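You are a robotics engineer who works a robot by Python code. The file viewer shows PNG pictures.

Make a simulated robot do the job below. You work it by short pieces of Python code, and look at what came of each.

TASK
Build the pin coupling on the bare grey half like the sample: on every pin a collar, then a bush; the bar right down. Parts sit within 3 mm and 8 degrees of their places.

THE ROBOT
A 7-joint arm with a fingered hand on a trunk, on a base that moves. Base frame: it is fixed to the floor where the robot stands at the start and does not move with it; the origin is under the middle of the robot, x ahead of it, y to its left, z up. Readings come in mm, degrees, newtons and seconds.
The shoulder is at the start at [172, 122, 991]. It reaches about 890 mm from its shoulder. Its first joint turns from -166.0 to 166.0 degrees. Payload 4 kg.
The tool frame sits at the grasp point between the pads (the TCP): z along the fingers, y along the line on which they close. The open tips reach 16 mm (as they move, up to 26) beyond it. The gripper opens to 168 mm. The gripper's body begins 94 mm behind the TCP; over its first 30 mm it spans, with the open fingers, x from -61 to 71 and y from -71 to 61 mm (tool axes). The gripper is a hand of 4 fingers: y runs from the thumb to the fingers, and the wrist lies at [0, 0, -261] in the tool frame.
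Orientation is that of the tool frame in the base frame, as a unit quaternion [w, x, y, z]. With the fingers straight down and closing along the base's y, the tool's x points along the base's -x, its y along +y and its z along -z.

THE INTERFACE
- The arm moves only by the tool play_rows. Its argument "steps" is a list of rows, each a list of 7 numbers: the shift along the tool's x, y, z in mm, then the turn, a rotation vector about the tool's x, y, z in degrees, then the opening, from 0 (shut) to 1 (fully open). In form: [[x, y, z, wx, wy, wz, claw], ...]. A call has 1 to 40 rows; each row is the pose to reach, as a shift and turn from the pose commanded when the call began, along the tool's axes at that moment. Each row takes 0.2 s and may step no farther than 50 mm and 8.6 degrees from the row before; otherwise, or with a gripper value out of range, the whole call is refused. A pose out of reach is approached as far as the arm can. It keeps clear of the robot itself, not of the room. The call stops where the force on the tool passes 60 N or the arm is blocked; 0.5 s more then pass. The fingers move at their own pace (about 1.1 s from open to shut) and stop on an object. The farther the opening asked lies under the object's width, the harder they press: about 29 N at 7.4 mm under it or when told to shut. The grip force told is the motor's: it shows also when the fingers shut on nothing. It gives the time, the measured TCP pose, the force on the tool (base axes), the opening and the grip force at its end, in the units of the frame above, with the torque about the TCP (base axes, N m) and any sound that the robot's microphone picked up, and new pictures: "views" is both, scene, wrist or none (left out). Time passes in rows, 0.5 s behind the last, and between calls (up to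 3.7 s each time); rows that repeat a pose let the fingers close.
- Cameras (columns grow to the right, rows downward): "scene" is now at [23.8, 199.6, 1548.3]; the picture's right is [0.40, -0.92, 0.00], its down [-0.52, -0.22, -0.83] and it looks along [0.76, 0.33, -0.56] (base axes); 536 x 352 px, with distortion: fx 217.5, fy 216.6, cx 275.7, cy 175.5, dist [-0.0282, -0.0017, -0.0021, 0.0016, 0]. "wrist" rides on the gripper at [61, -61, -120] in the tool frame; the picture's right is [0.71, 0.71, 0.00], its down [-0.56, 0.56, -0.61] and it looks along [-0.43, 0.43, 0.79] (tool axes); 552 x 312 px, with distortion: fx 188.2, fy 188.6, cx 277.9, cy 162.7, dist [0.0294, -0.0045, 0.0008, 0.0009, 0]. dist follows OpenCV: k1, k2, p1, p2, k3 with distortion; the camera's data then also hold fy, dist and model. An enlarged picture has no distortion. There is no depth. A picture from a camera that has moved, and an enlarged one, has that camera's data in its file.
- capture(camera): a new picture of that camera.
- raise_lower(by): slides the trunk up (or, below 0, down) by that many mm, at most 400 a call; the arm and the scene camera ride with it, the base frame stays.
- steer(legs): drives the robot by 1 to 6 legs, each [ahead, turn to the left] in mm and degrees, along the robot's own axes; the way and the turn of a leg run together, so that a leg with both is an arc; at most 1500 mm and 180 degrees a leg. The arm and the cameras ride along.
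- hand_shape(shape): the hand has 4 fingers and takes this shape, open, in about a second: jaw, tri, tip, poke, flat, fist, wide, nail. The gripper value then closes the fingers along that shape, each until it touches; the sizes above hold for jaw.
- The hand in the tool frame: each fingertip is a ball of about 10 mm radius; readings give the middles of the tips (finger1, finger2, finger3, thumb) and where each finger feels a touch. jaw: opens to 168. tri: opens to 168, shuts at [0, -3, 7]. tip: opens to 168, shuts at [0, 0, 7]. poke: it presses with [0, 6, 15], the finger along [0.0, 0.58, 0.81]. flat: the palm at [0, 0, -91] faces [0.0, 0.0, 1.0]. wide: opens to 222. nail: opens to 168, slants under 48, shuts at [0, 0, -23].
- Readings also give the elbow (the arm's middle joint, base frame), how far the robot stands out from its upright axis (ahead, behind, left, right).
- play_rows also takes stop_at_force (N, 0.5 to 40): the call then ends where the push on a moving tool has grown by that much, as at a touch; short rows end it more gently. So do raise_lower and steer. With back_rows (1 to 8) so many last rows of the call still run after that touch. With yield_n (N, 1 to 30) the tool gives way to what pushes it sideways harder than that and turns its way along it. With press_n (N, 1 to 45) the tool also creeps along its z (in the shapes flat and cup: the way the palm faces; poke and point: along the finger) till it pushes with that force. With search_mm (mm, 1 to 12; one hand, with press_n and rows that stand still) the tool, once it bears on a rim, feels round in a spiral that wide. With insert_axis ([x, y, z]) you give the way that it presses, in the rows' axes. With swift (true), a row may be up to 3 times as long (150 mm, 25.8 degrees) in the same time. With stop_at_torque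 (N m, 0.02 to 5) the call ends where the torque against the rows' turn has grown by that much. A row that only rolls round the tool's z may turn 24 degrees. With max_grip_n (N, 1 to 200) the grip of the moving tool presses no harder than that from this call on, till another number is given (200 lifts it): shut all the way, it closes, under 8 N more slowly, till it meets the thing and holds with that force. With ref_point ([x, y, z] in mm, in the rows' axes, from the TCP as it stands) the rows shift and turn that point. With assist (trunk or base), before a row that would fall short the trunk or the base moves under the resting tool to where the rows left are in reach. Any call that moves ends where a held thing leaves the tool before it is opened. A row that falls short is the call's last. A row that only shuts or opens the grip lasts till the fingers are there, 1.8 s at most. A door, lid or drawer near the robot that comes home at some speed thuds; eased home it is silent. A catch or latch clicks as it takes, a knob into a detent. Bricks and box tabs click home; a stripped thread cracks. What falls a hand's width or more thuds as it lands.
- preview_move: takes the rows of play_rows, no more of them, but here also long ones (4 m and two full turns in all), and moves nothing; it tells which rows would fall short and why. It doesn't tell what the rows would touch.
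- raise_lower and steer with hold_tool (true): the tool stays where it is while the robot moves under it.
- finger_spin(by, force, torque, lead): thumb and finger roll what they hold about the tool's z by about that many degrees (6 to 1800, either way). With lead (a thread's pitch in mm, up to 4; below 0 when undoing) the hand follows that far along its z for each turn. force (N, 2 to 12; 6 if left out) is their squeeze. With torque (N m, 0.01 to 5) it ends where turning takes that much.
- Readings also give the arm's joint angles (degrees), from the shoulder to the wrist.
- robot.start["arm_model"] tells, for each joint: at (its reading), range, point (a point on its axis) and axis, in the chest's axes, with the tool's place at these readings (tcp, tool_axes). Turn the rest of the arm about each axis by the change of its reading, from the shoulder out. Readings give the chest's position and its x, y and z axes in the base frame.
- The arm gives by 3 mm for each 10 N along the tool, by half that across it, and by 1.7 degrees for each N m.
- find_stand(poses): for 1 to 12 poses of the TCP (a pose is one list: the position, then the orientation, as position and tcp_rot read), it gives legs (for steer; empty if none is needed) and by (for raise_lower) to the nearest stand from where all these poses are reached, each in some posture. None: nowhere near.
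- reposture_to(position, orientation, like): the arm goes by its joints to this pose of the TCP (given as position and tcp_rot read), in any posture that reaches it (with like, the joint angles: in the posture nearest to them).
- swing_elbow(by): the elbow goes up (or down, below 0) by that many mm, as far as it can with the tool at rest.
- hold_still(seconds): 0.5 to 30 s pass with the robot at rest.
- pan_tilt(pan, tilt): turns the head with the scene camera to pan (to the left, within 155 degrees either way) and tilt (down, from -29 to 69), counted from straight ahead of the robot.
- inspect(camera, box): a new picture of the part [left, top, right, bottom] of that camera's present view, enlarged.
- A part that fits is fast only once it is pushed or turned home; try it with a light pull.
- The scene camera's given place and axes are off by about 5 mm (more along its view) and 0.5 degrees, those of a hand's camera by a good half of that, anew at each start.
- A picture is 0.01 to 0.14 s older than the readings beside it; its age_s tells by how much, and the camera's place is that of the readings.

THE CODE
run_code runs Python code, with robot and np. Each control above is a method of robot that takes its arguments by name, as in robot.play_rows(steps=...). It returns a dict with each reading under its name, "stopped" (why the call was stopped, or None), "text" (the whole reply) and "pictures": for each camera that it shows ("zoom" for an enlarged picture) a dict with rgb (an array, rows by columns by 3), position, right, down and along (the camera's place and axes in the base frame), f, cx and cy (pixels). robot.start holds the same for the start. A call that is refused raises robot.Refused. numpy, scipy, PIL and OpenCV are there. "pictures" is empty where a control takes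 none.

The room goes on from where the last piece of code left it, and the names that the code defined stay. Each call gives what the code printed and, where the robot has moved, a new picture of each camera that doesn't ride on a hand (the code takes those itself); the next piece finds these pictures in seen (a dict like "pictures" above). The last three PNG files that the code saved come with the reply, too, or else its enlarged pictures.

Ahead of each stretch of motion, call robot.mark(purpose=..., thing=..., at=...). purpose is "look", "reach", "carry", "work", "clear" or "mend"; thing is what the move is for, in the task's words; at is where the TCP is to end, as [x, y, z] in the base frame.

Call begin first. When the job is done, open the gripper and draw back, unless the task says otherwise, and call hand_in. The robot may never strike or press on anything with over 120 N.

Request:
begin()

```text
The code runs in /workdir/runs/start0.
time: 0.0
position: [135.6, 340.7, 1104.6]
tcp_rot: [0.001, 0.0, 1.0, 0.001]
force: [0.3, -0.1, 0.1]
moment: [-0.04, -0.01, 0.0]
grip_width: 167.7
gripper_force: 0.1
shape: jaw
fingertips: [[93.3, -0.7, 7.7], [0.0, 92.9, 6.5], [-93.1, 0.3, 6.9], [0.2, -93.5, 7.3]]
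joint angles: [-47.5, -64.2, -19.5, 109.5, 38.9, 90.0, -17.1]
elbow: [193.5, 74.1, 1329.6]
trunk travel left (down, up): [-555.0, 35.0]
robot x, y, heading: [0.3, -3.8, 0.2]
stands out: [255.0, 255.0, 446.0, 267.0]
chest position: [-0.5, 0.9, 1070.8]
chest axes: [[1.0, 0.0, 0.0], [0.0, 1.0, -0.0002], [0.0, 0.0002, 1.0]]
head pan, tilt: [23.5, 34.3]
at 0 s; pictures: scene
```

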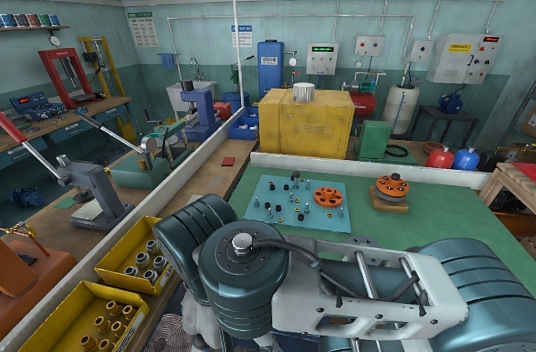

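```python
import pprint
s=robot.start
for k,v in s.items():
    if k not in('pictures','text'): print(k, v)
print({k:{a:b for a,b in v.items() if a!='rgb'} for k,v in s['pictures'].items()})
r=robot.inspect(camera='scene', box=[235,160,365,240])
print(r['text'])
r=robot.inspect(camera='scene', box=[355,160,425,220])
print(r['text'])
```

```text
stopped None
time 0.0
position [135.6, 340.7, 1104.6]
tcp_rot [0.001, 0.0, 1.0, 0.001]
force [0.3, -0.1, 0.1]
moment [-0.04, -0.01, 0.0]
grip_width 167.7
gripper_force 0.1
shape jaw
fingertips [[93.3, -0.7, 7.7], [0.0, 92.9, 6.5], [-93.1, 0.3, 6.9], [0.2, -93.5, 7.3]]
joint angles [-47.5, -64.2, -19.5, 109.5, 38.9, 90.0, -17.1]
elbow [193.5, 74.1, 1329.6]
trunk travel left (down, up) [-555.0, 35.0]
robot x, y, heading [0.3, -3.8, 0.2]
stands out [255.0, 255.0, 446.0, 267.0]
chest position [-0.5, 0.9, 1070.8]
chest axes [[1.0, 0.0, 0.0], [0.0, 1.0, -0.0002], [0.0, 0.0002, 1.0]]
head pan, tilt [23.5, 34.3]
arm_model {'at': [-47.54, -64.21, -19.49, 109.49, 38.91, 90.0, -17.15], 'range': [[-164.0, 164.0], [-135.0, 135.0], [-84.0, 118.0], [2.0, 147.0], [-84.0, 84.0], [-115.0, 115.0], [-172.0, 172.0]], 'point': [[60.0, -0.1, -159.7], [172.1, 122.3, -79.7], [172.1, 122.3, 0.1], [191.9, 72.5, 259.3], [113.5, 268.9, 295.3], [135.6, 340.5, 295.3], [135.6, 340.5, 225.3]], 'axis': [[0.0, 0.0002, -1.0], [0.0, 0.0002, -1.0], [-0.9288, -0.3707, 0.0], [-0.9288, -0.3707, 0.0], [0.0, 0.0001, -1.0], [-0.9555, 0.2948, 0.0001], [0.0, 0.0002, -1.0]], 'slides': [False, False, False, False, False, False, False], 'tcp': [135.6, 340.5, 34.5], 'tool_axes': [[-1.0, 0.0, 0.0], [0.0, 1.0, 0.0002], [0.0, 0.0002, -1.0]]}
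{'scene': {'position': array([  23.8,  199.6, 1548.3]), 'right': array([ 3.984e-01, -9.172e-01,  2.000e-04]), 'down': array([-0.5164, -0.2245, -0.8264]), 'along': array([ 0.758 ,  0.3292, -0.5631]), 'f': 217.5, 'cx': 275.7, 'cy': 175.5, 'fy': 216.6, 'dist': array([-0.0282, -0.0017, -0.0021,  0.0016,  0.    ]), 'model': 'radial', 'age_s': 0.049}, 'wrist': {'position': array([  74.5,  280.5, 1225.7]), 'right': array([-0.7054,  0.7088, -0.0022]), 'down': array([0.5586, 0.5578, 0.6139]), 'along': array([ 0.4363,  0.4317, -0.7894]), 'f': 188.2, 'cx': 277.9, 'cy': 162.7, 'fy': 188.6, 'dist': array([ 0.0294, -0.0045,  0.0008,  0.0009,  0.    ]), 'model': 'radial', 'age_s': 0.043}}
4.10 times; it has an f, cx and cy of its own
5.75 times; it has an f, cx and cy of its own
at 0 s; pictures: 002_zoom.png, 003_zoom.png
```

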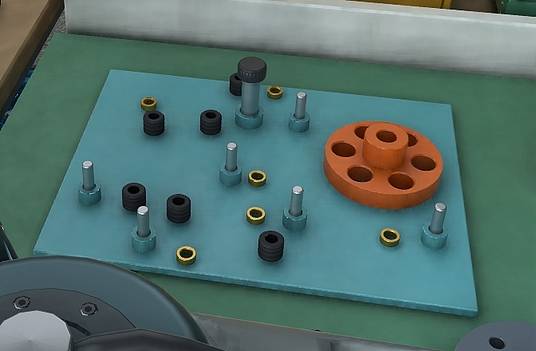

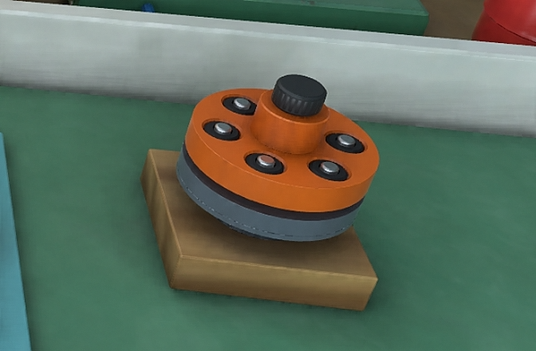

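```python
from PIL import Image
def save(p,name,scale=1):
    im=Image.fromarray(np.asarray(p['rgb']).astype(np.uint8))
    if scale!=1: im=im.resize((int(im.width*scale),int(im.height*scale)),Image.LANCZOS)
    im.save(name)
r=robot.inspect(camera='scene', box=[320,210,410,270])
save(r['pictures']['zoom'],'a.png')
r=robot.capture(camera='wrist')
print(r['text'])
save(r['pictures']['wrist'],'b.png',2)
r=robot.capture(camera='scene')
save(r['pictures']['scene'],'c.png',2)
```

```text
taken
at 0 s; pictures: a.png, b.png, c.png
```

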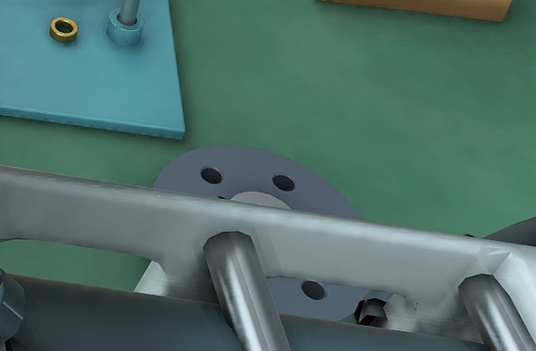

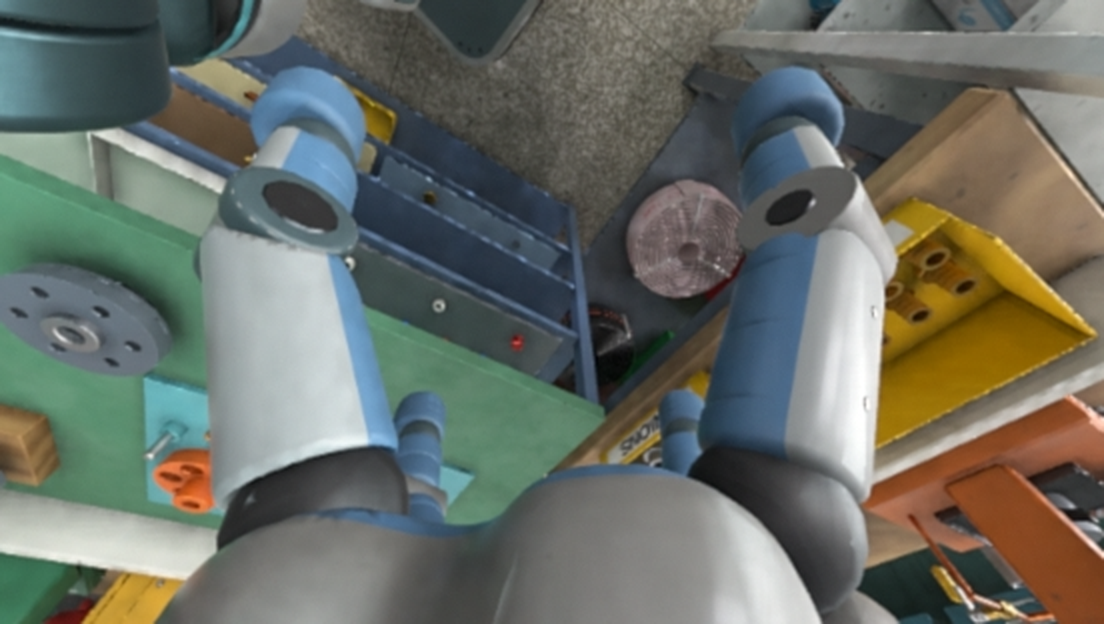

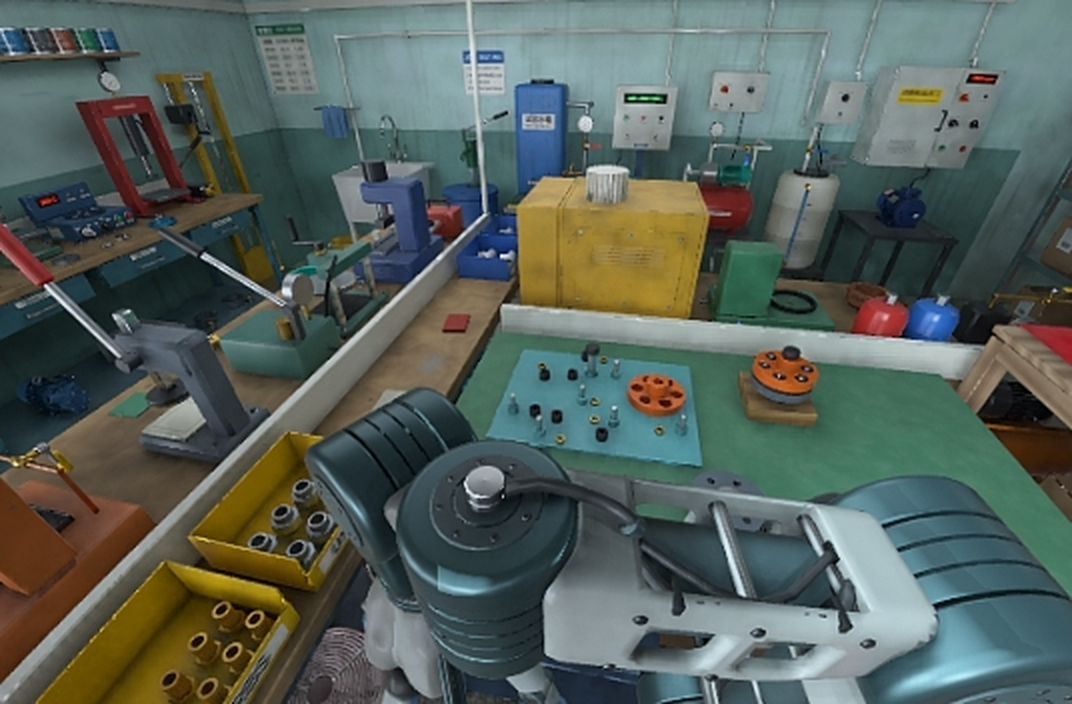

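```python
import cv2
from scipy.spatial.transform import Rotation as Rot
P={}
def zoom(cam,box,name=None,scale=2):
    r=robot.inspect(camera=cam,box=[float(b) for b in box])
    p=r['pictures']['zoom']
    if name:
        P[name]=p; save(p,name+'.png',scale)
    return p
def ray(p,u,v):
    f=p['f'];fy=p.get('fy',f)
    if 'dist' in p and p['dist'] is not None and np.any(p['dist']):
        K=np.array([[f,0,p['cx']],[0,fy,p['cy']],[0,0,1.]])
        x,y=cv2.undistortPoints(np.array([[[u,v]]],float),K,np.array(p['dist'],float))[0,0]
    else:
        x,y=(u-p['cx'])/f,(v-p['cy'])/fy
    d=np.array(p['right'])*x+np.array(p['down'])*y+np.array(p['along'])
    return np.array(p['position'],float),d/np.linalg.norm(d)
def onz(p,u,v,z):
    o,d=ray(p,u,v); return o+d*(z-o[2])/d[2]
def proj(p,X):
    X=np.atleast_2d(np.array(X,float))-np.array(p['position'])
    c=np.stack([X@p['right'],X@p['down'],X@p['along']],1)
    x=c[:,0]/c[:,2];y=c[:,1]/c[:,2]
    if 'dist' in p and p['dist'] is not None and np.any(p['dist']):
        k1,k2,p1,p2,k3=p['dist'];r2=x*x+y*y;g=1+k1*r2+k2*r2**2+k3*r2**3
        x,y=x*g+2*p1*x*y+p2*(r2+2*x*x),y*g+p1*(r2+2*y*y)+2*p2*x*y
    return np.stack([p['f']*x+p['cx'],p.get('fy',p['f'])*y+p['cy']],1)
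def tri(obs):
    A=np.zeros((3,3));b=np.zeros(3)
    rs=[ray(*o) for o in obs]
    for o,d in rs:
        M=np.eye(3)-np.outer(d,d);A+=M;b+=M@o
    X=np.linalg.solve(A,b)
    return X,[round(float(np.linalg.norm(np.cross(X-o,d))),2) for o,d in rs]
p=zoom('wrist',[0,120,110,200],'w0a')
print({k:v for k,v in p.items() if k!='rgb'},p['rgb'].shape)
p=zoom('wrist',[50,175,140,265],'w0b')
p=zoom('scene',[285,170,360,230],'s0a')
print({k:v for k,v in p.items() if k!='rgb'},p['rgb'].shape)
```

```text
{'position': array([  74.5,  280.5, 1225.7]), 'right': array([-0.7054,  0.7088, -0.0022]), 'down': array([0.5586, 0.5578, 0.6139]), 'along': array([ 0.4363,  0.4317, -0.7894]), 'f': 755.5, 'cx': 1131.6, 'cy': 168.3, 'age_s': 0.043} (315, 552, 3)
{'position': array([  23.8,  199.6, 1548.3]), 'right': array([ 3.984e-01, -9.172e-01,  2.000e-04]), 'down': array([-0.5164, -0.2245, -0.8264]), 'along': array([ 0.758 ,  0.3292, -0.5631]), 'f': 1258.1, 'cx': -3.9, 'cy': 31.7, 'age_s': 0.049} (351, 536, 3)
at 0 s; pictures: w0a.png, w0b.png, s0a.png
```

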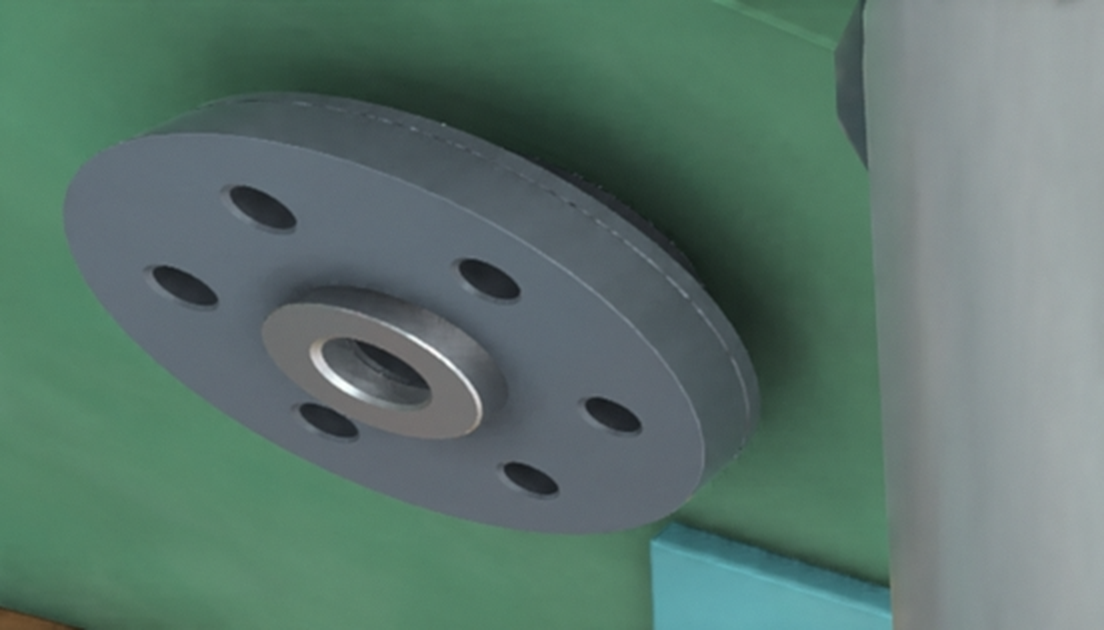

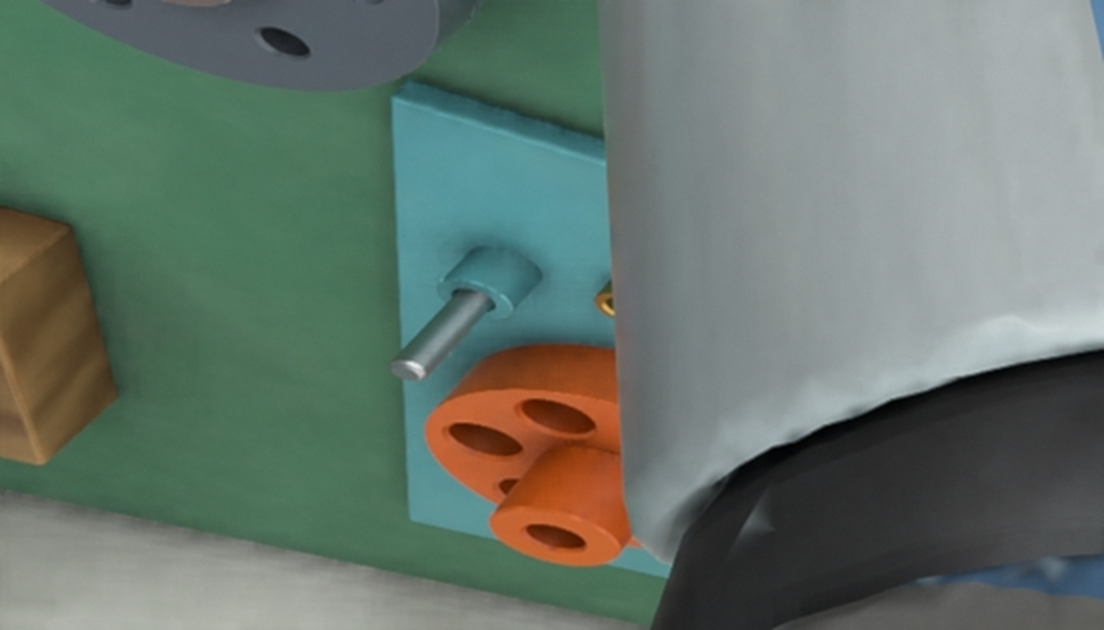

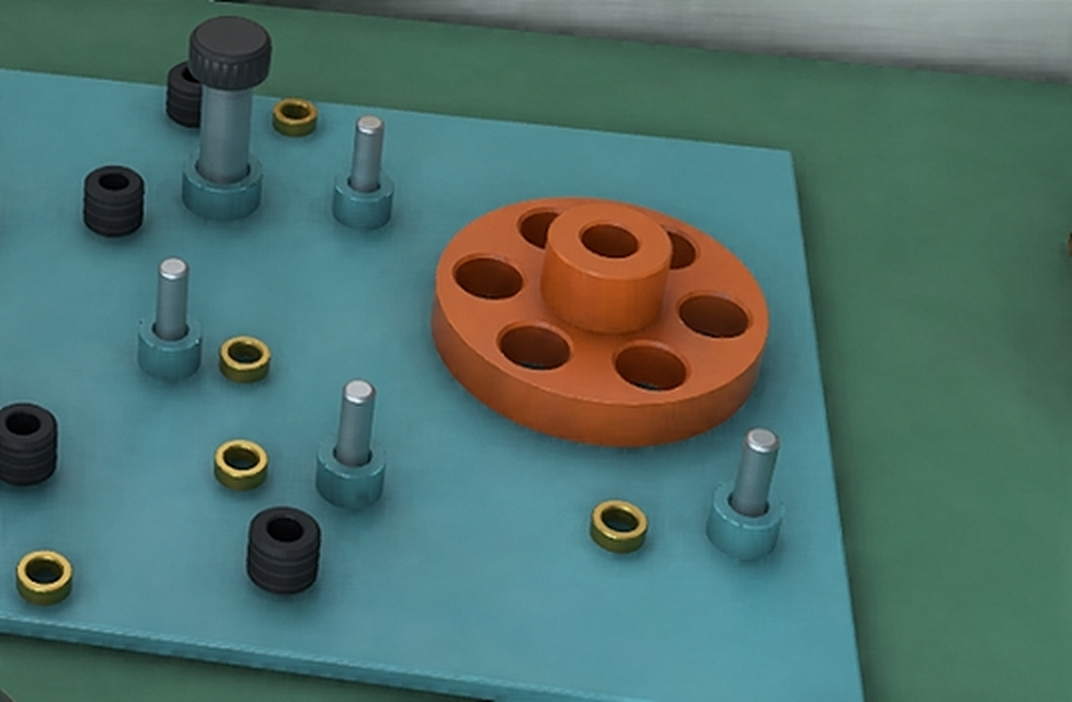

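```python
def h(name,u,v,sc=2): return (P[name],(u+0.5)/sc-0.5,(v+0.5)/sc-0.5)
print('pin top',tri([h('s0a',761,440),h('w0b',408,370)]))
print('hub',tri([h('s0a',607,240),h('w0b',556,537)]))
print('mat far right',tri([h('s0a',791,152),h('w0b',410,520)]))
p=zoom('scene',[368,170,414,216],'s0s',3)
p=zoom('scene',[240,165,315,230],'s0b',2)
p=zoom('scene',[320,210,410,270],'s0g',2)
```

```text
pin top (array([726.28448427, 216.37908377, 948.64683349]), [3.32, 3.32])
hub (array([811.00843277, 288.37089169, 952.42585926]), [2.81, 2.81])
mat far right (array([965.16507631, 236.41216648, 906.34578304]), [4.0, 4.0])
at 0 s; pictures: s0s.png, s0b.png, s0g.png
```

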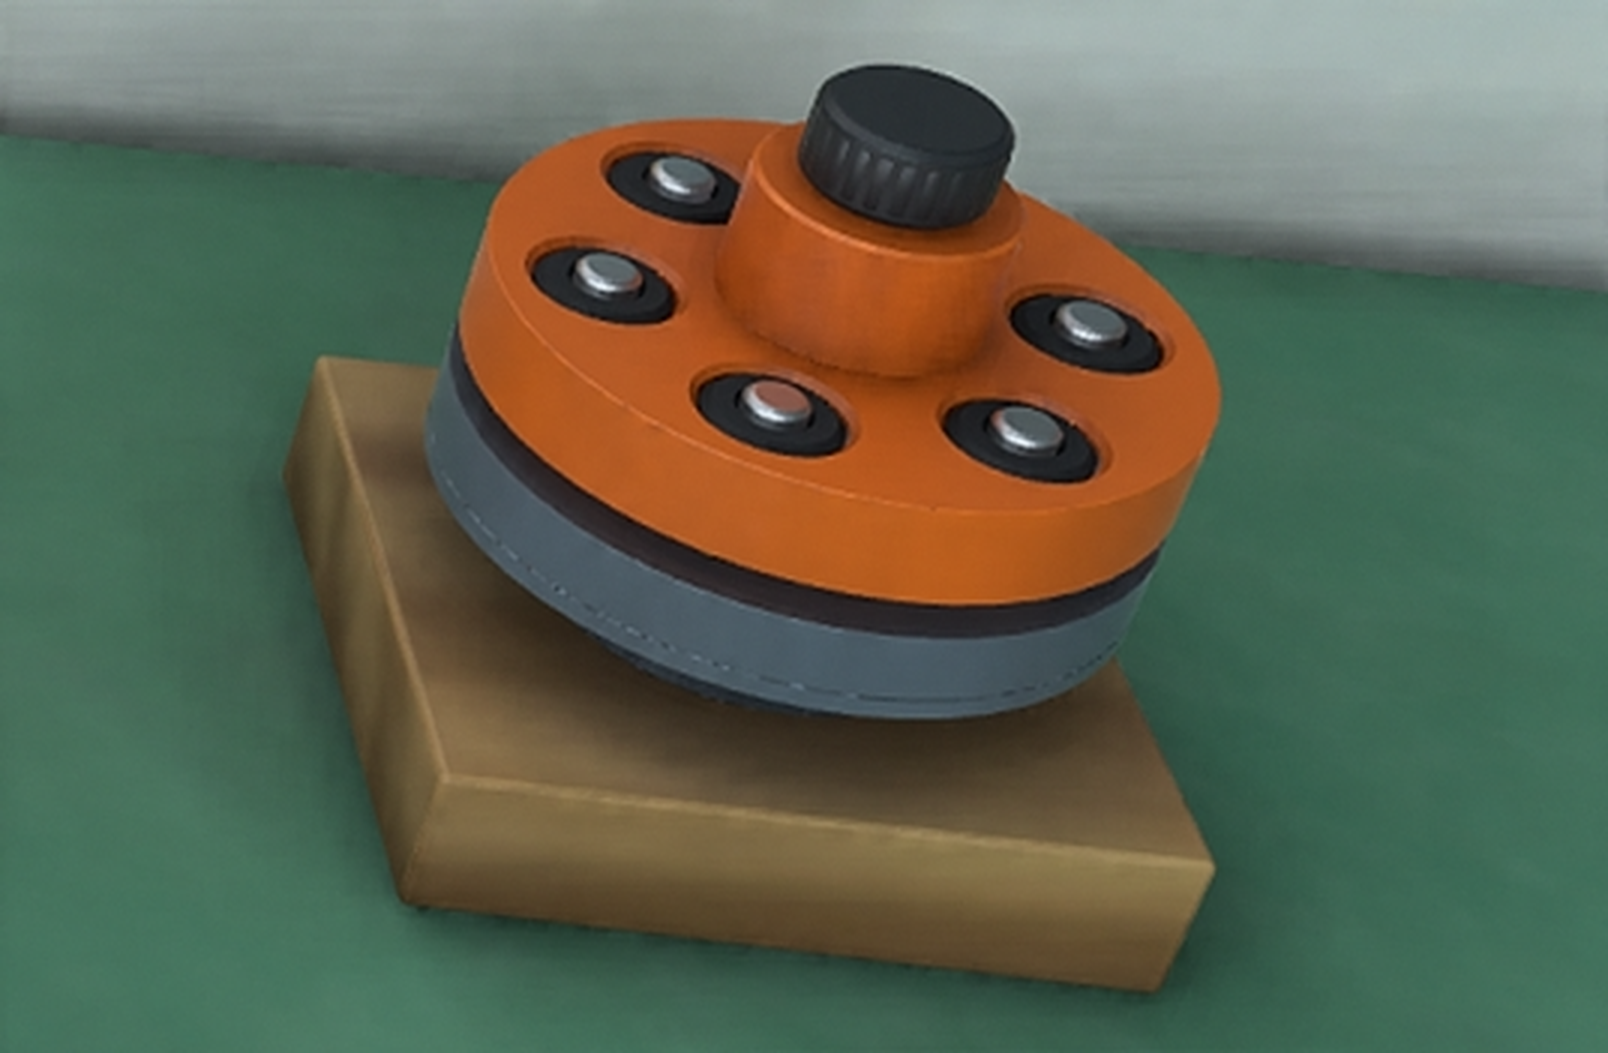

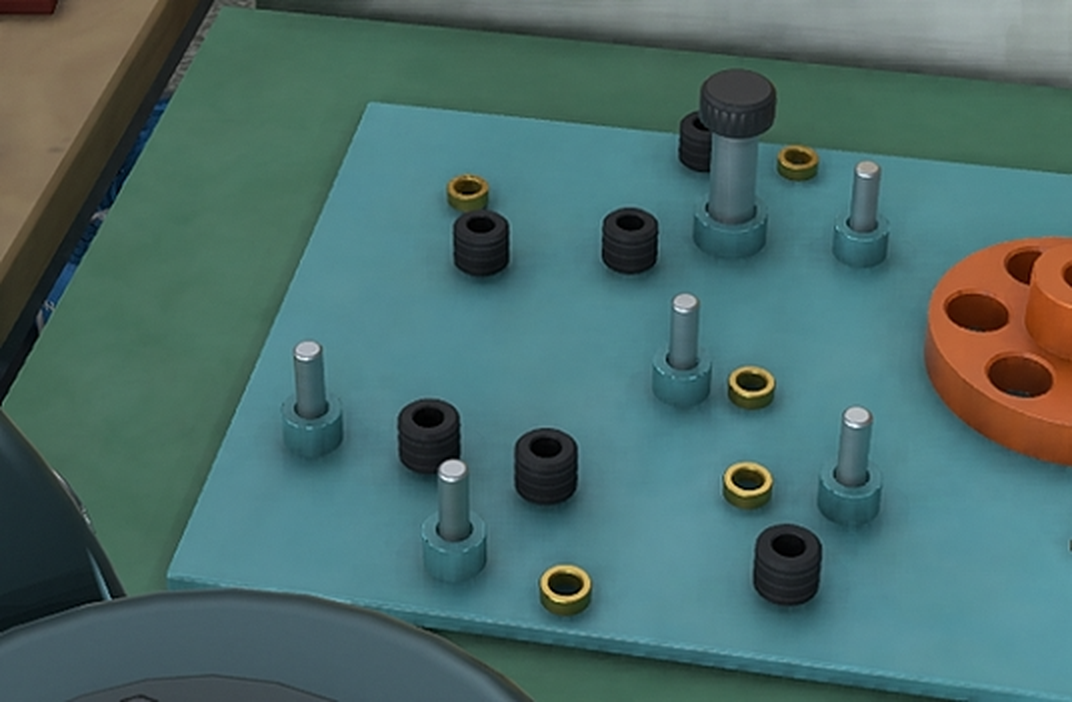

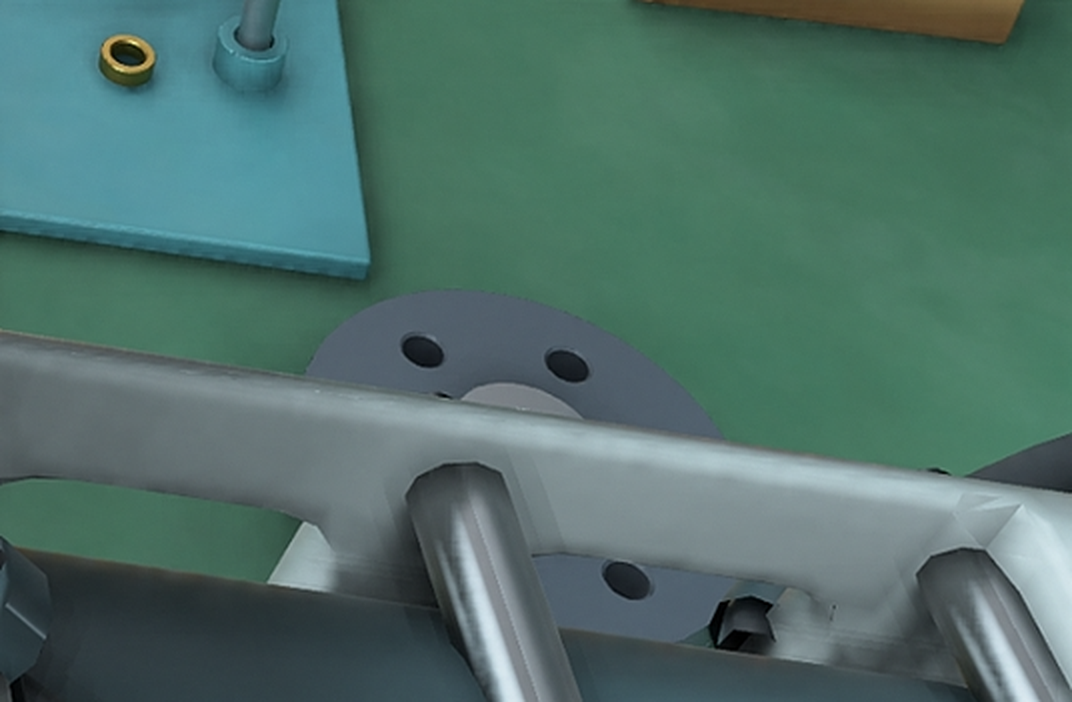

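```python
np.set_printoptions(precision=1,suppress=True,linewidth=160)
zm=904
print('grey holes',tri([h('s0g',423,350),h('w0a',528,479)]),tri([h('s0g',567,365),h('w0a',327,420)]),tri([h('s0g',627,580),h('w0a',260,208)]))
print('mat near right',tri([h('s0g',369,264),h('w0b',393,98)]))
for n,(nm,u,v) in dict(matFL=('s0b',368,102),matNL=('s0b',167,577),matNR=('s0g',369,264),matFR=('s0a',791,152),benchFL=('s0b',222,10)).items():
    print(n,onz(*h(nm,u,v),zm))
for n,(nm,u,v) in dict(p1=('s0b',308,349),p2=('s0b',453,468),p3=('s0b',686,301),p4=('s0b',857,414),p5=('s0b',868,168),p6=('s0a',761,440)).items():
    print(n,onz(*h(nm,u,v),zm+45))
for n,(nm,u,v) in dict(c1=('s0b',468,187),c2=('s0b',566,583),c3=('s0b',748,479),c4=('s0b',752,381),c5=('s0b',798,157),c6=('s0a',619,519)).items():
    print(n,onz(*h(nm,u,v),zm+8))
for n,(nm,u,v) in dict(b1=('s0b',482,224),b2=('s0b',631,222),b3=('s0b',429,416),b4=('s0b',546,446),b5=('s0b',788,544),b6=('s0b',707,124)).items():
    print(n,onz(*h(nm,u,v),zm+22))
print('bar',onz(*h('s0b',731,212),zm+18))
w=robot.start['pictures']['wrist']
for u,v in [(0,79),(100,119),(185,155),(302,205)]:
    print('edge',onz(w,u,v,898))
```

```text
grey holes (array([594.7, 144.3, 931.8]), [4.01, 4.01]) (array([607.5, 102.9, 931. ]), [4.1, 4.1]) (array([536.9,  81.7, 930.1]), [4.45, 4.45])
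mat near right (array([651.4, 162.7, 902.5]), [4.27, 4.27])
matFL [870.8 648.2 904. ]
matNL [550.9 573.9 904. ]
matNR [647.5 159.  904. ]
matFR [966.7 232.6 904. ]
benchFL [917.7 757.2 904. ]
p1 [644.7 560.2 949. ]
p2 [605.2 478.4 949. ]
p3 [733.1 432.7 949. ]
p4 [694.5 348.7 949. ]
p5 [853. 391. 949.]
p6 [724.3 213.2 949. ]
c1 [815.6 568.6 912. ]
c2 [601.3 430.6 912. ]
c3 [681.8 386.3 912. ]
c4 [738.2 403.8 912. ]
c5 [899.6 435.7 912. ]
c6 [705.9 253.4 912. ]
b1 [775.3 543.2 926. ]
b2 [803.1 483.2 926. ]
b3 [651.1 510.5 926. ]
b4 [653.5 460.9 926. ]
b5 [640.  357.2 926. ]
b6 [889.  478.1 926. ]
bar [833.  446.5 922. ]
edge [449.3  25.9 898. ]
edge [414.8 156.1 898. ]
edge [380.6 305.1 898. ]
edge [311.2 605.5 898. ]
at 0 s; pictures: none, as the robot has not moved
```

```python
p=zoom('wrist',[130,0,380,230],'w0c',2)
def quat(R):
    q=Rot.from_matrix(R).as_quat(); return [float(q[3]),float(q[0]),float(q[1]),float(q[2])]
def Rq(q): return Rot.from_quat([q[1],q[2],q[3],q[0]]).as_matrix()
R0=np.array([[-1,0,0],[0,1,0],[0,0,-1.]])
def Rz(a): return Rot.from_euler('z',a,degrees=True).as_matrix()
def Rdown(yaw): return Rz(yaw)@R0
pts={'grey':[570,112,950],'p1':[645,560,935],'c1':[816,569,912],'c5':[900,436,912],'b6':[889,478,920],'p6':[724,213,935],'or':[811,288,940]}
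for k,v in pts.items():
    r=robot.find_stand(poses=[v+quat(Rdown(0))]); print(k,r['text'])
r=robot.find_stand(poses=[v+quat(Rdown(0)) for v in pts.values()]); print(r['text'])
```

```text
grey legs: []
by: 0.0
p1 legs: [[0.0, 71.6], [237.2, 0.0], [0.0, -71.6]]
by: 0.0
c1 legs: [[0.0, 56.3], [270.4, 0.0], [0.0, -41.3]]
by: 0.0
c5 legs: None
by: None
b6 legs: None
by: None
p6 legs: [[150.0, 0.0]]
by: 0.0
or legs: [[0.0, 26.6], [167.7, 0.0], [0.0, -26.6]]
by: 0.0
legs: None
by: None
at 0 s; pictures: scene, w0c.png
```

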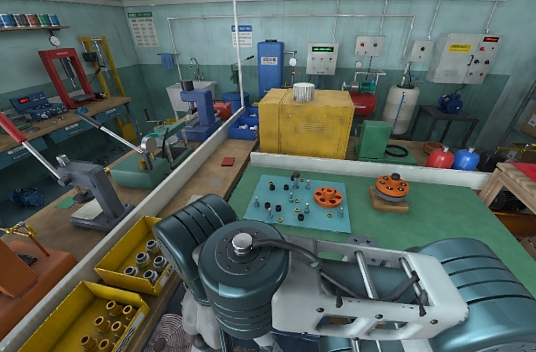

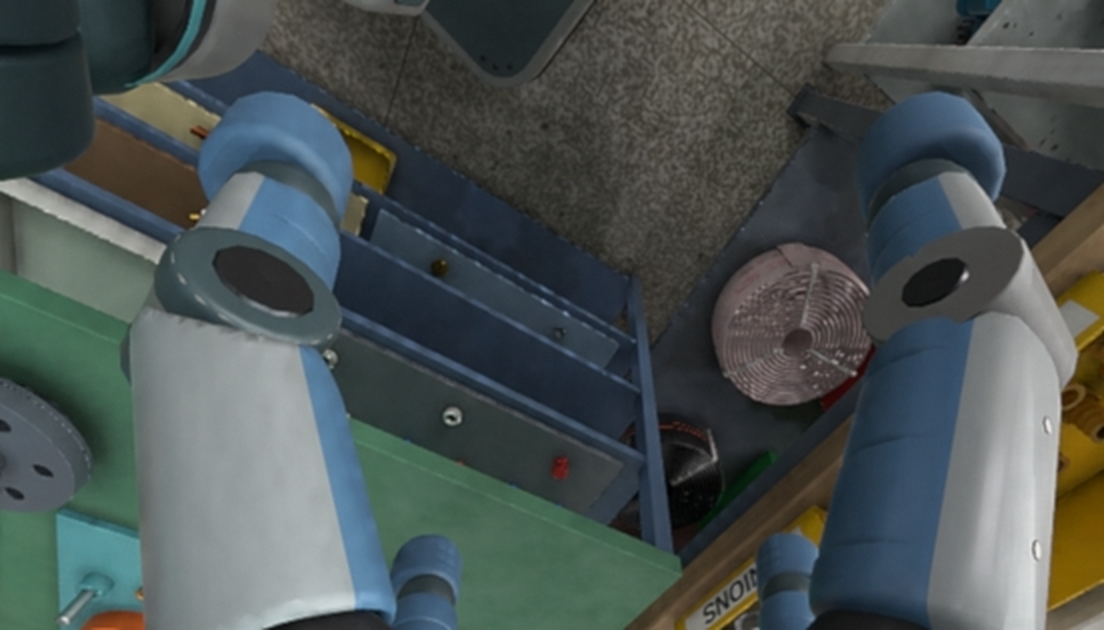

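```python
AM=robot.start['arm_model']
AT=np.array(AM['at']);RNG=np.array(AM['range']);PT=np.array(AM['point']);AX=np.array(AM['axis']);AX/=np.linalg.norm(AX,axis=1)[:,None]
def fk(q,allp=False):
    R=np.eye(3);t=np.zeros(3);pts=[]
    for i in range(7):
        pts.append(R@PT[i]+t)
        Ri=Rot.from_rotvec(AX[i]*np.radians(q[i]-AT[i])).as_matrix()
        t=t+R@(PT[i]-Ri@PT[i]);R=R@Ri
    p=R@np.array(AM['tcp'])+t;Rt=R@np.array(AM['tool_axes']).T
    return (p,Rt,np.array(pts)) if allp else (p,Rt)
print(fk(np.zeros(7),True))
def stand_of(legs):
    x=y=a=0
    for d,t in legs:
        x+=d*np.cos(np.radians(a+t/2));y+=d*np.sin(np.radians(a+t/2));a+=t
    return x,y,a
th=np.radians(13.1);U=np.array([np.cos(th),np.sin(th)]);V=np.array([-np.sin(th),np.cos(th)])
for u in (900,920,940,950,960,975):
  for v in (100,220):
    xy=u*U+v*V
    r=robot.find_stand(poses=[[xy[0],xy[1],912]+quat(Rdown(13))])
    if r['legs'] is None: print(u,v,None)
    else:
        s_=stand_of(r['legs']);print(u,v,r['legs'],r['by'],np.array([s_[:2]@U,s_[:2]@V,s_[2]]))
```

```text
(array([226.1,  -0.3, 809.5]), array([[-0., -1., -0.],
       [ 1., -0., -0.],
       [ 0., -0.,  1.]]), array([[  60. ,   -0.1, -159.7],
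       [ 226. ,   -0.2,  -79.7],
       [ 226. ,   -0.2,    0.1],
       [ 262. ,   -0.2,  262.3],
       [ 226.1,   -0.2,  473.8],
       [ 226.1,   -0.3,  548.7],
       [ 226.1,   -0.3,  618.7]]))
900 100 [[0.0, 26.6], [167.7, 0.0], [0.0, -26.6]] 0.0 [163.1  39.1   0. ]
900 220 [[0.0, 26.6], [167.7, 0.0], [0.0, -26.6]] 0.0 [163.1  39.1   0. ]
920 100 [[0.0, 26.6], [167.7, 0.0], [0.0, -26.6]] 0.0 [163.1  39.1   0. ]
920 220 [[0.0, 56.3], [270.4, 0.0], [0.0, -41.3]] 0.0 [197.1 185.1  15. ]
940 100 None
940 220 None
950 100 None
950 220 None
960 100 None
960 220 None
975 100 None
975 220 None
at 0 s; pictures: scene
```

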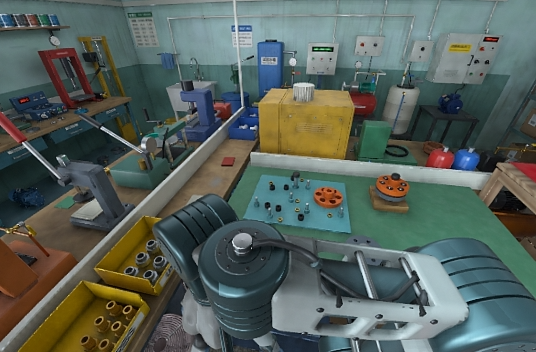

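```python
def uv(X): return np.array([X[:2]@U,X[:2]@V,X[2]])
for z in (0,50,100,150,200):
    print(z,[uv(onz(*h('w0c',a,b),z)) for a,b in [(632,276),(400,150),(250,52),(510,84),(800,90),(655,330)]])
for z in (880,898,910):
    print(z,[uv(onz(*h('w0c',a,b),z)) for a,b in [(680,560),(355,418),(0,272)]])
from scipy.optimize import least_squares
def ik(p,R,q0,w=0.02):
    def f(q):
        pp,RR=fk(q)
        return np.concatenate([pp-p,Rot.from_matrix(RR@R.T).as_rotvec()*300,w*(q-q0)])
    s=least_squares(f,np.clip(q0,RNG[:,0]+.1,RNG[:,1]-.1),bounds=(RNG[:,0],RNG[:,1]))
    return s.x,np.linalg.norm(s.fun[:3]),np.linalg.norm(s.fun[3:6])/300*57.3
for d in (700,740,760,770,780,790):
    print(d,ik(np.array([d,0,912-1070.8]),Rdown(0),np.array([0,0,60,40,0,80,0.])))
p=zoom('wrist',[190,0,330,130],'w0d',2)
```

```text
0 [array([496.2, 524.9,   0. ]), array([527.4, -26.4,   0. ]), array([ 516.4, -316.8,    0. ]), array([304.5, 119.5,   0. ]), array([ 16.3, 603.2,   0. ]), array([582.1, 650.1,   0. ])]
50 [array([481.5, 514. ,  50. ]), array([511.4, -14.9,  50. ]), array([ 500.9, -293.4,   50. ]), array([297.6, 125.1,  50. ]), array([ 21.2, 589. ,  50. ]), array([563.9, 634.1,  50. ])]
100 [array([466.8, 503. , 100. ]), array([495.5,  -3.4, 100. ]), array([ 485.4, -270. ,  100. ]), array([290.8, 130.7, 100. ]), array([ 26.1, 574.9, 100. ]), array([545.7, 618. , 100. ])]
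150 [array([452.1, 492.1, 150. ]), array([479.5,   8.2, 150. ]), array([ 469.9, -246.7,  150. ]), array([283.9, 136.3, 150. ]), array([ 31. , 560.7, 150. ]), array([527.5, 601.9, 150. ])]
200 [array([437.5, 481.1, 200. ]), array([463.5,  19.7, 200. ]), array([ 454.3, -223.3,  200. ]), array([277. , 141.8, 200. ]), array([ 35.9, 546.6, 200. ]), array([509.3, 585.9, 200. ])]
880 [array([456.6, 531.8, 880. ]), array([453.2, 205.2, 880. ]), array([458.2, -28.6, 880. ])]
898 [array([440. , 517.5, 898. ]), array([436.7, 207.8, 898. ]), array([441.4, -13.8, 898. ])]
910 [array([428.8, 507.9, 910. ]), array([425.7, 209.6, 910. ]), array([430.2,  -3.9, 910. ])]
700 (array([ 17.7, -23.7,  42.5,  68. ,   0. ,  69.4, -84. ]), np.float64(0.008344763091878482), np.float64(0.0030607042804737016))
740 (array([ 12.6, -16.6,  53.3,  49. ,   0.1,  77.7, -86. ]), np.float64(0.004898671085049223), np.float64(0.00477887250752442))
760 (array([  4.2,  -1.6,  67.8,  22.2, -29.1,  90. , -63.5]), np.float64(0.019507053859651593), np.float64(0.0031474725698892314))
770 (array([  0.8,  -0.9,  70.2,  17.6,  -1.1,  92.2, -88.8]), np.float64(0.1803136418430351), np.float64(0.039675524890195574))
780 (array([ -0. ,   0. ,  71.6,  15. ,  -0.3,  92.4, -89.7]), np.float64(5.749608285733384), np.float64(0.9415950685099644))
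790 (array([ -0. ,   0. ,  71.8,  15. ,  -0.2,  91.3, -89.8]), np.float64(11.40029262383525), np.float64(1.8722379297500187))
at 0 s; pictures: w0d.png
```

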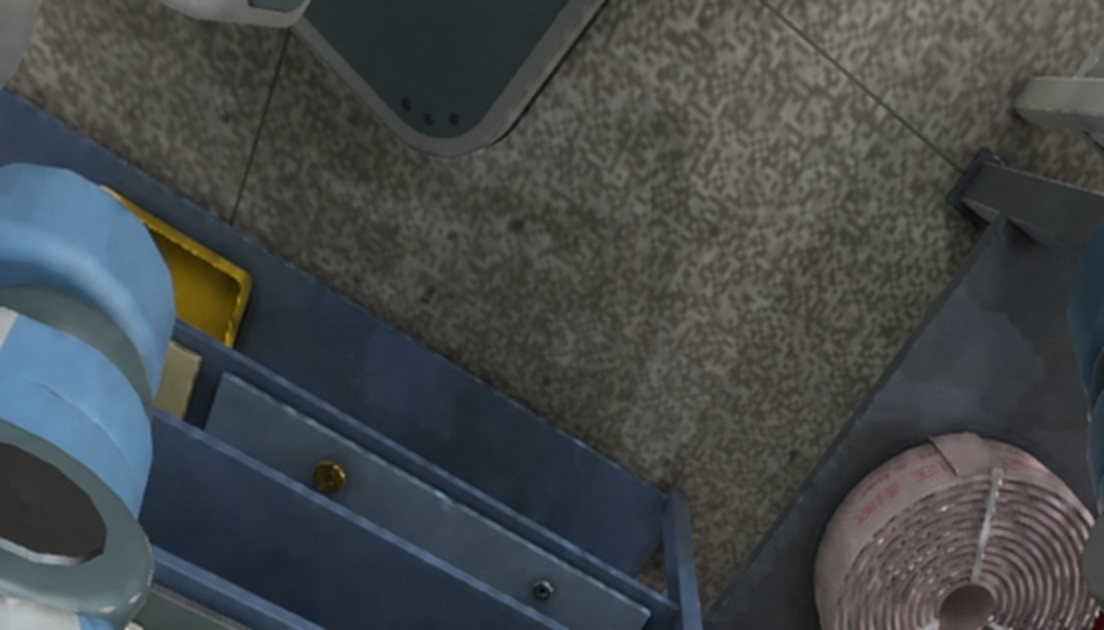

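```python
p=zoom('wrist',[0,0,200,113],'w0e',2)
im=cv2.resize(np.asarray(p['rgb']).astype(np.uint8),None,fx=2,fy=2,interpolation=cv2.INTER_CUBIC)
for z in range(850,1101,25):
    for c,col in (((172,122),(255,0,0)),((60,0),(255,255,0))):
        q=proj(p,[c[0],c[1],z])[0]*2
        if abs(q).max()<5000:
            cv2.circle(im,(int(q[0]),int(q[1])),3,col,-1);cv2.putText(im,str(z),(int(q[0])+4,int(q[1])),0,0.4,col,1)
Image.fromarray(im).save('a.png')
print(proj(w,[[172,122,z] for z in (850,900,950,1000,1070)]),proj(w,[[60,0,z] for z in (850,900,950)]))
```

```text
[[149.1 -26.9]
 [126.5 -34.1]
 [ 94.4 -44.4]
 [ 45.6 -59.6]
 [-80.6 -94.5]] [[  72.3 -272.3]
 [  51.4 -279.5]
 [ 258.5  125.4]]
at 0 s; pictures: w0e.png, a.png
```

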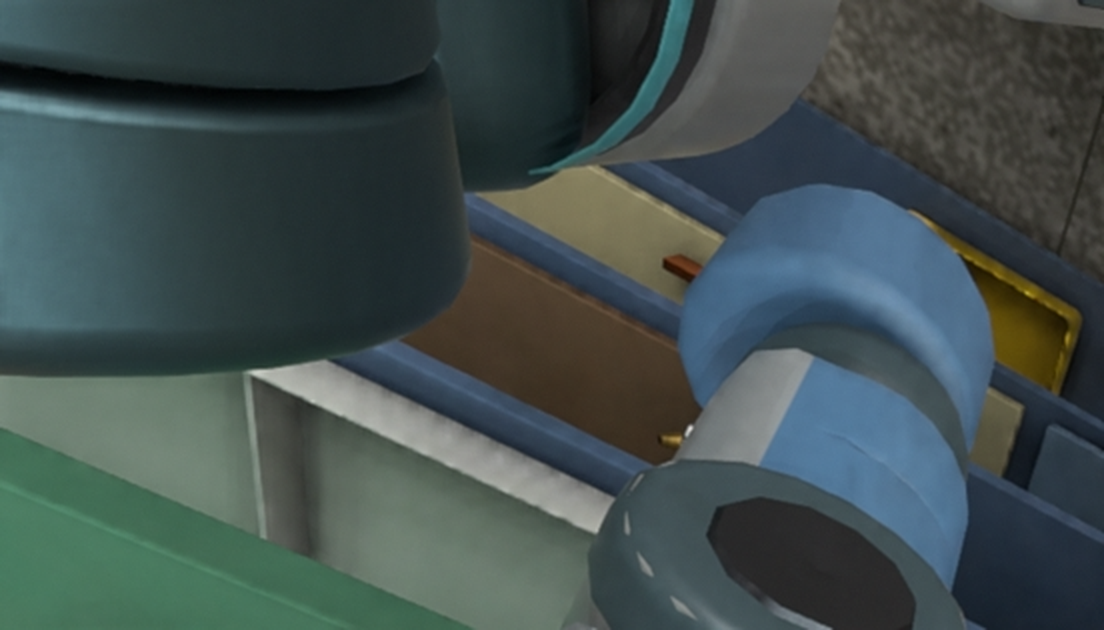

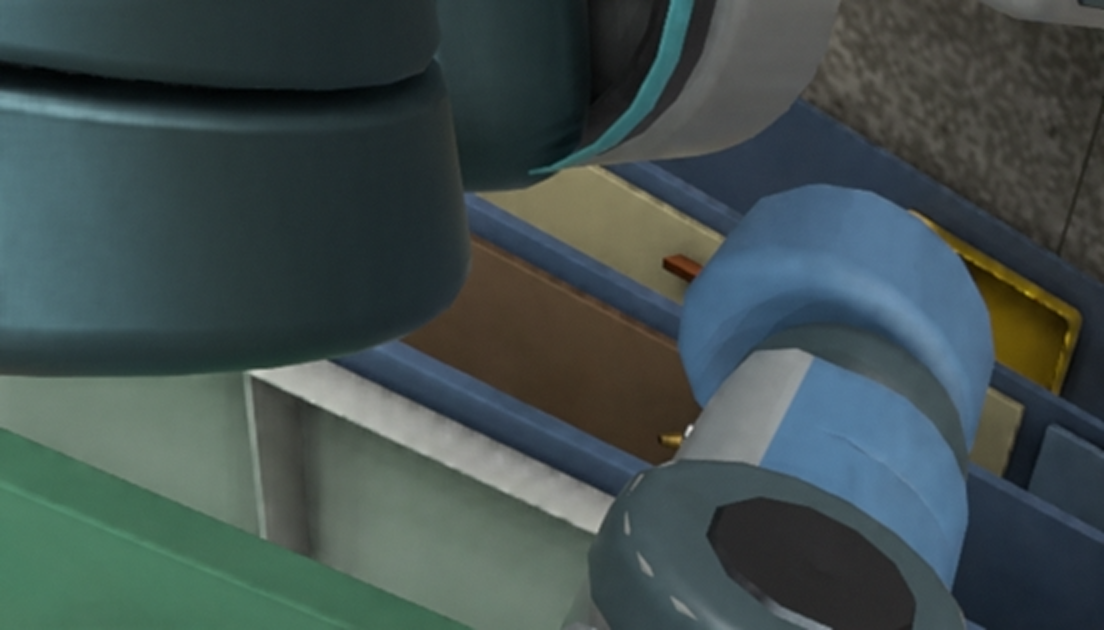

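```python
for z in (970,980,991,1000):
    print('ring',z,[round(float(np.hypot(*(onz(*h('w0e',a,b),z)[:2]-[172,122]))),1) for a,b in [(683,20),(655,95),(600,152),(535,172)]])
for z in (870,890,900,910,920,930,940):
    print('bottom',z,[round(float(np.hypot(*(onz(*h('w0e',a,b),z)[:2]-[172,122]))),1) for a,b in [(838,10),(815,65),(775,125),(720,152)]])
```

```text
ring 970 [42.5, 47.9, 55.0, 60.5]
ring 980 [46.5, 50.1, 54.7, 58.3]
ring 991 [51.4, 53.2, 55.5, 56.9]
ring 1000 [55.7, 56.4, 57.0, 56.8]
bottom 870 [30.1, 41.6, 58.4, 72.2]
bottom 890 [33.5, 41.3, 54.3, 65.1]
bottom 900 [36.2, 42.1, 53.1, 62.3]
bottom 910 [39.3, 43.6, 52.5, 59.9]
bottom 920 [42.7, 45.7, 52.5, 58.1]
bottom 930 [46.5, 48.2, 53.2, 57.0]
bottom 940 [50.4, 51.2, 54.4, 56.5]
at 0 s; pictures: none, as the robot has not moved
```

```python
for z in (100,150,200,250,300):
    print(z,[onz(*h('w0d',a,b),z)[:2] for a,b in [(295,35),(400,140),(450,156),(495,142),(605,5)]])
def simlegs(legs,start=(0.3,-3.8,0.2)):
    x,y,a=start;out=[]
    for d,t in legs:
        n=40
        for i in range(n):
            x+=d/n*np.cos(np.radians(a+t/n/2));y+=d/n*np.sin(np.radians(a+t/n/2));a+=t/n;out.append((x,y,a))
    return np.array(out)
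foot=np.array([[255,165],[245,197],[215,215],[255,-165],[245,-197],[215,-215],[-255,165],[-245,197],[-215,215],[-255,-165],[-245,-197],[-215,-215],[60,267],[-60,267],[60,-267],[-60,-267]])
def chk(legs):
    o=simlegs(legs);mu=-1e9;mv=-1e9;hv=[]
    for x,y,a in o:
        F=foot@Rz(a)[:2,:2].T+[x,y];mu=max(mu,(F@U).max());mv=max(mv,(F@V).max())
        H=Rz(a)[:2,:2]@[135,344]+[x,y];hv.append([H@U,H@V])
    hv=np.array(hv)
    print(legs,'end',o[-1,:2]@U,o[-1,:2]@V,o[-1,2],'max u,v',mu,mv,'hand u min',hv[:,0].min(),'v max',hv[:,1].max())
chk([[0,90],[245,-77]])
chk([[0,100],[225,-87]])
chk([[0,70],[150,0],[110,-57]])
chk([[0,75],[120,0],[120,-62]])
```

```text
100 [array([288.9,  32.3]), array([285.7, 150.3]), array([261.2, 193.7]), array([220.4, 218.3]), array([ 67.6, 224.1])]
150 [array([279.4,  43.3]), array([276.4, 156.1]), array([252.9, 197.5]), array([213.9, 221.1]), array([ 67.9, 226.6])]
200 [array([269.9,  54.3]), array([267. , 161.9]), array([244.6, 201.4]), array([207.4, 223.8]), array([ 68.2, 229.1])]
250 [array([260.3,  65.4]), array([257.6, 167.7]), array([236.3, 205.3]), array([201. , 226.6]), array([ 68.6, 231.6])]
300 [array([250.8,  76.4]), array([248.2, 173.5]), array([228. , 209.1]), array([194.5, 229.4]), array([ 68.9, 234.1])]
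[[0, 90], [245, -77]] end 176.82467818937457 137.84247436494752 13.200000000000081 max u,v 432.11226898263635 408.8285678041686 hand u min -305.74816731837814 v max 498.8263330770122
[[0, 100], [225, -87]] end 147.17014388368239 136.92105954373199 13.200000000000085 max u,v 402.96451866047835 412.0156751497159 hand u min -337.2984941390801 v max 499.09984636889806
[[0, 70], [150, 0], [110, -57]] end 173.55393304498915 172.68657678488546 13.200000000000067 max u,v 434.47858855108973 455.3388443767344 hand u min -216.06976483457393 v max 536.2780536820231
[[0, 75], [120, 0], [120, -62]] end 153.3971699574329 161.28835554922162 13.20000000000007 max u,v 414.2559269900687 443.863073510415 hand u min -241.41393400340945 v max 524.8699745564894
at 0 s; pictures: none, as the robot has not moved
```

```python
from scipy.spatial.transform import Slerp
LAST={'r':robot.start}
LOG=[]
def keep(r,tag=''):
    LAST['r']=r;LOG.append((tag,{k:v for k,v in r.items() if k not in('pictures','text')}));return r
def pose():
    r=LAST['r'];return np.array(r['position'],float),Rq(r['tcp_rot'])
def yaw_of(R): 
    M=R@R0.T;return float(np.degrees(np.arctan2(M[1,0],M[0,0])))
def show(r):
    R=Rq(r['tcp_rot'])
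    print('t',r['time'],'pos',r['position'],'yaw %.1f'%yaw_of(R),'tilt',np.degrees(R[:2,2]).round(2).tolist(),'F',r['force'],'M',r['moment'],'w',r['grip_width'],'gf',r['gripper_force'],'stop',r['stopped'])
def torows(poses,base=None):
    p0,Rc=base if base is not None else pose()
    return [[float(x) for x in (*(Rc.T@(np.array(p)-p0)),*Rot.from_matrix(Rc.T@R).as_rotvec(degrees=True),g)] for p,R,g in poses]
def smooth_path(pts,rad=25):
    pts=[np.array(p,float) for p in pts];out=[pts[0]]
    for i in range(1,len(pts)-1):
        a,b,c=pts[i-1],pts[i],pts[i+1]
        la,lc=np.linalg.norm(a-b),np.linalg.norm(c-b)
        r_=rad[i-1] if hasattr(rad,'__len__') else rad
        if la<1e-6 or lc<1e-6: continue
        s=b+(a-b)/la*min(r_,la*(0.5 if i>1 else 0.95));e=b+(c-b)/lc*min(r_,lc*(0.5 if i<len(pts)-2 else 0.95))
        for t in np.linspace(0,1,15): out.append((1-t)**2*s+2*t*(1-t)*b+t*t*e)
    out.append(pts[-1]);out=np.array(out)
    s=np.r_[0,np.cumsum(np.linalg.norm(np.diff(out,axis=0),axis=1))]
    return out,s
def profile(L,vmax,acc,v0=None,v1=None):
    # row-wise arc lengths with ramped speed (mm per row)
    v0=acc if v0 is None else v0;v1=acc*0.7 if v1 is None else v1
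    ss=np.linspace(0,L,400);v=np.minimum(vmax,np.minimum(np.sqrt((v0*.6)**2+2*acc*ss),np.sqrt((v1*.6)**2+2*acc*(L-ss))))
    t=np.r_[0,np.cumsum(np.diff(ss)/(0.5*(v[1:]+v[:-1])))];n=max(1,int(np.ceil(t[-1])))
    return np.interp(np.linspace(0,t[-1],n+1)[1:],t,ss)
def plan(way,R1,g0,g1=None,vmax=42,acc=10,rad=30,rot=(0.0,1.0),gr=(0.0,1.0),start=None,v0=None,v1=None):
    p0,Rc=start if start is not None else pose()
    g1=g0 if g1 is None else g1
    out,s=smooth_path([p0]+list(way),rad);L=max(s[-1],1e-3)
    rv=Rot.from_matrix(Rc.T@R1).as_rotvec();ang=np.degrees(np.linalg.norm(rv))
    for k in range(60):
        ss=profile(L,vmax,acc,v0,v1)
        fr=np.clip((ss/L-rot[0])/(rot[1]-rot[0]),0,1)
        if np.diff(np.r_[0,fr]).max()*ang<8.2: break
        vmax*=0.93
    fg=np.clip((ss/L-gr[0])/(gr[1]-gr[0]),0,1)
    return [(np.array([np.interp(x,s,out[:,i]) for i in range(3)]),Rc@Rot.from_rotvec(rv*a).as_matrix(),float(g0+(g1-g0)*b)) for x,a,b in zip(ss,fr,fg)]
def play(poses,tag='',**kw):
    r=keep(robot.play_rows(steps=torows(poses),**kw),tag);show(r);return r
ps=plan([[340,260,1104],[400,-30,1104]],Rdown(-45),1.0,rad=120)
print(len(ps));r=robot.preview_move(steps=torows(ps));print(r['text'])
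```

```text
16
every row is in reach
fingertips at the last pose, as now bent (base frame): [[334.0, 36.0, 1098.0], [466.0, 36.0, 1097.0], [466.0, -96.0, 1098.0], [334.0, -96.0, 1098.0]]
at 0 s; pictures: scene
```

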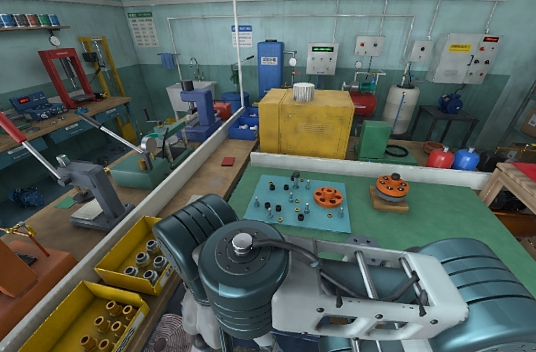

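```python
robot.mark(purpose='reach',thing='pin',at=[370,-40,1139])
ps=plan([[330,250,1104],[370,-40,1104]],Rdown(-45),1.0,rad=120)
r=play(ps,'front')
r=keep(robot.raise_lower(by=35),'raise');print(r['text'])
r=robot.capture(camera='wrist');P['w1']=r['pictures']['wrist'];save(P['w1'],'w1.png',2)
```

```text
t 3.5 pos [370.9, -39.8, 1103.0] yaw -44.7 tilt [-0.26, -0.02] F [-0.5, 0.1, -0.2] M [0.0, 0.02, 0.02] w 167.7 gf 0.0 stop None
time: 4.5
position: [369.4, -40.8, 1138.7]
tcp_rot: [-0.001, 0.382, 0.924, -0.002]
force: [0.1, -0.7, -0.3]
moment: [0.04, 0.01, 0.01]
grip_width: 167.7
gripper_force: 0.0
shape: jaw
fingertips: [[93.3, -0.7, 7.7], [0.0, 92.9, 6.5], [-93.1, 0.3, 6.9], [0.2, -93.5, 7.3]]
joint angles: [49.5, -84.7, -19.8, 110.1, 38.3, 89.9, -48.2]
elbow: [124.0, -156.9, 1363.9]
trunk travel left (down, up): [-590.0, 0.0]
robot x, y, heading: [0.3, -3.8, 0.2]
stands out: [451.0, 255.0, 267.0, 267.0]
chest position: [0.2, -1.2, 1105.6]
chest axes: [[1.0, 0.0, 0.0001], [0.0, 1.0, 0.0002], [-0.0001, -0.0002, 1.0]]
head pan, tilt: [23.5, 34.3]
at 4 s; pictures: scene, w1.png
```

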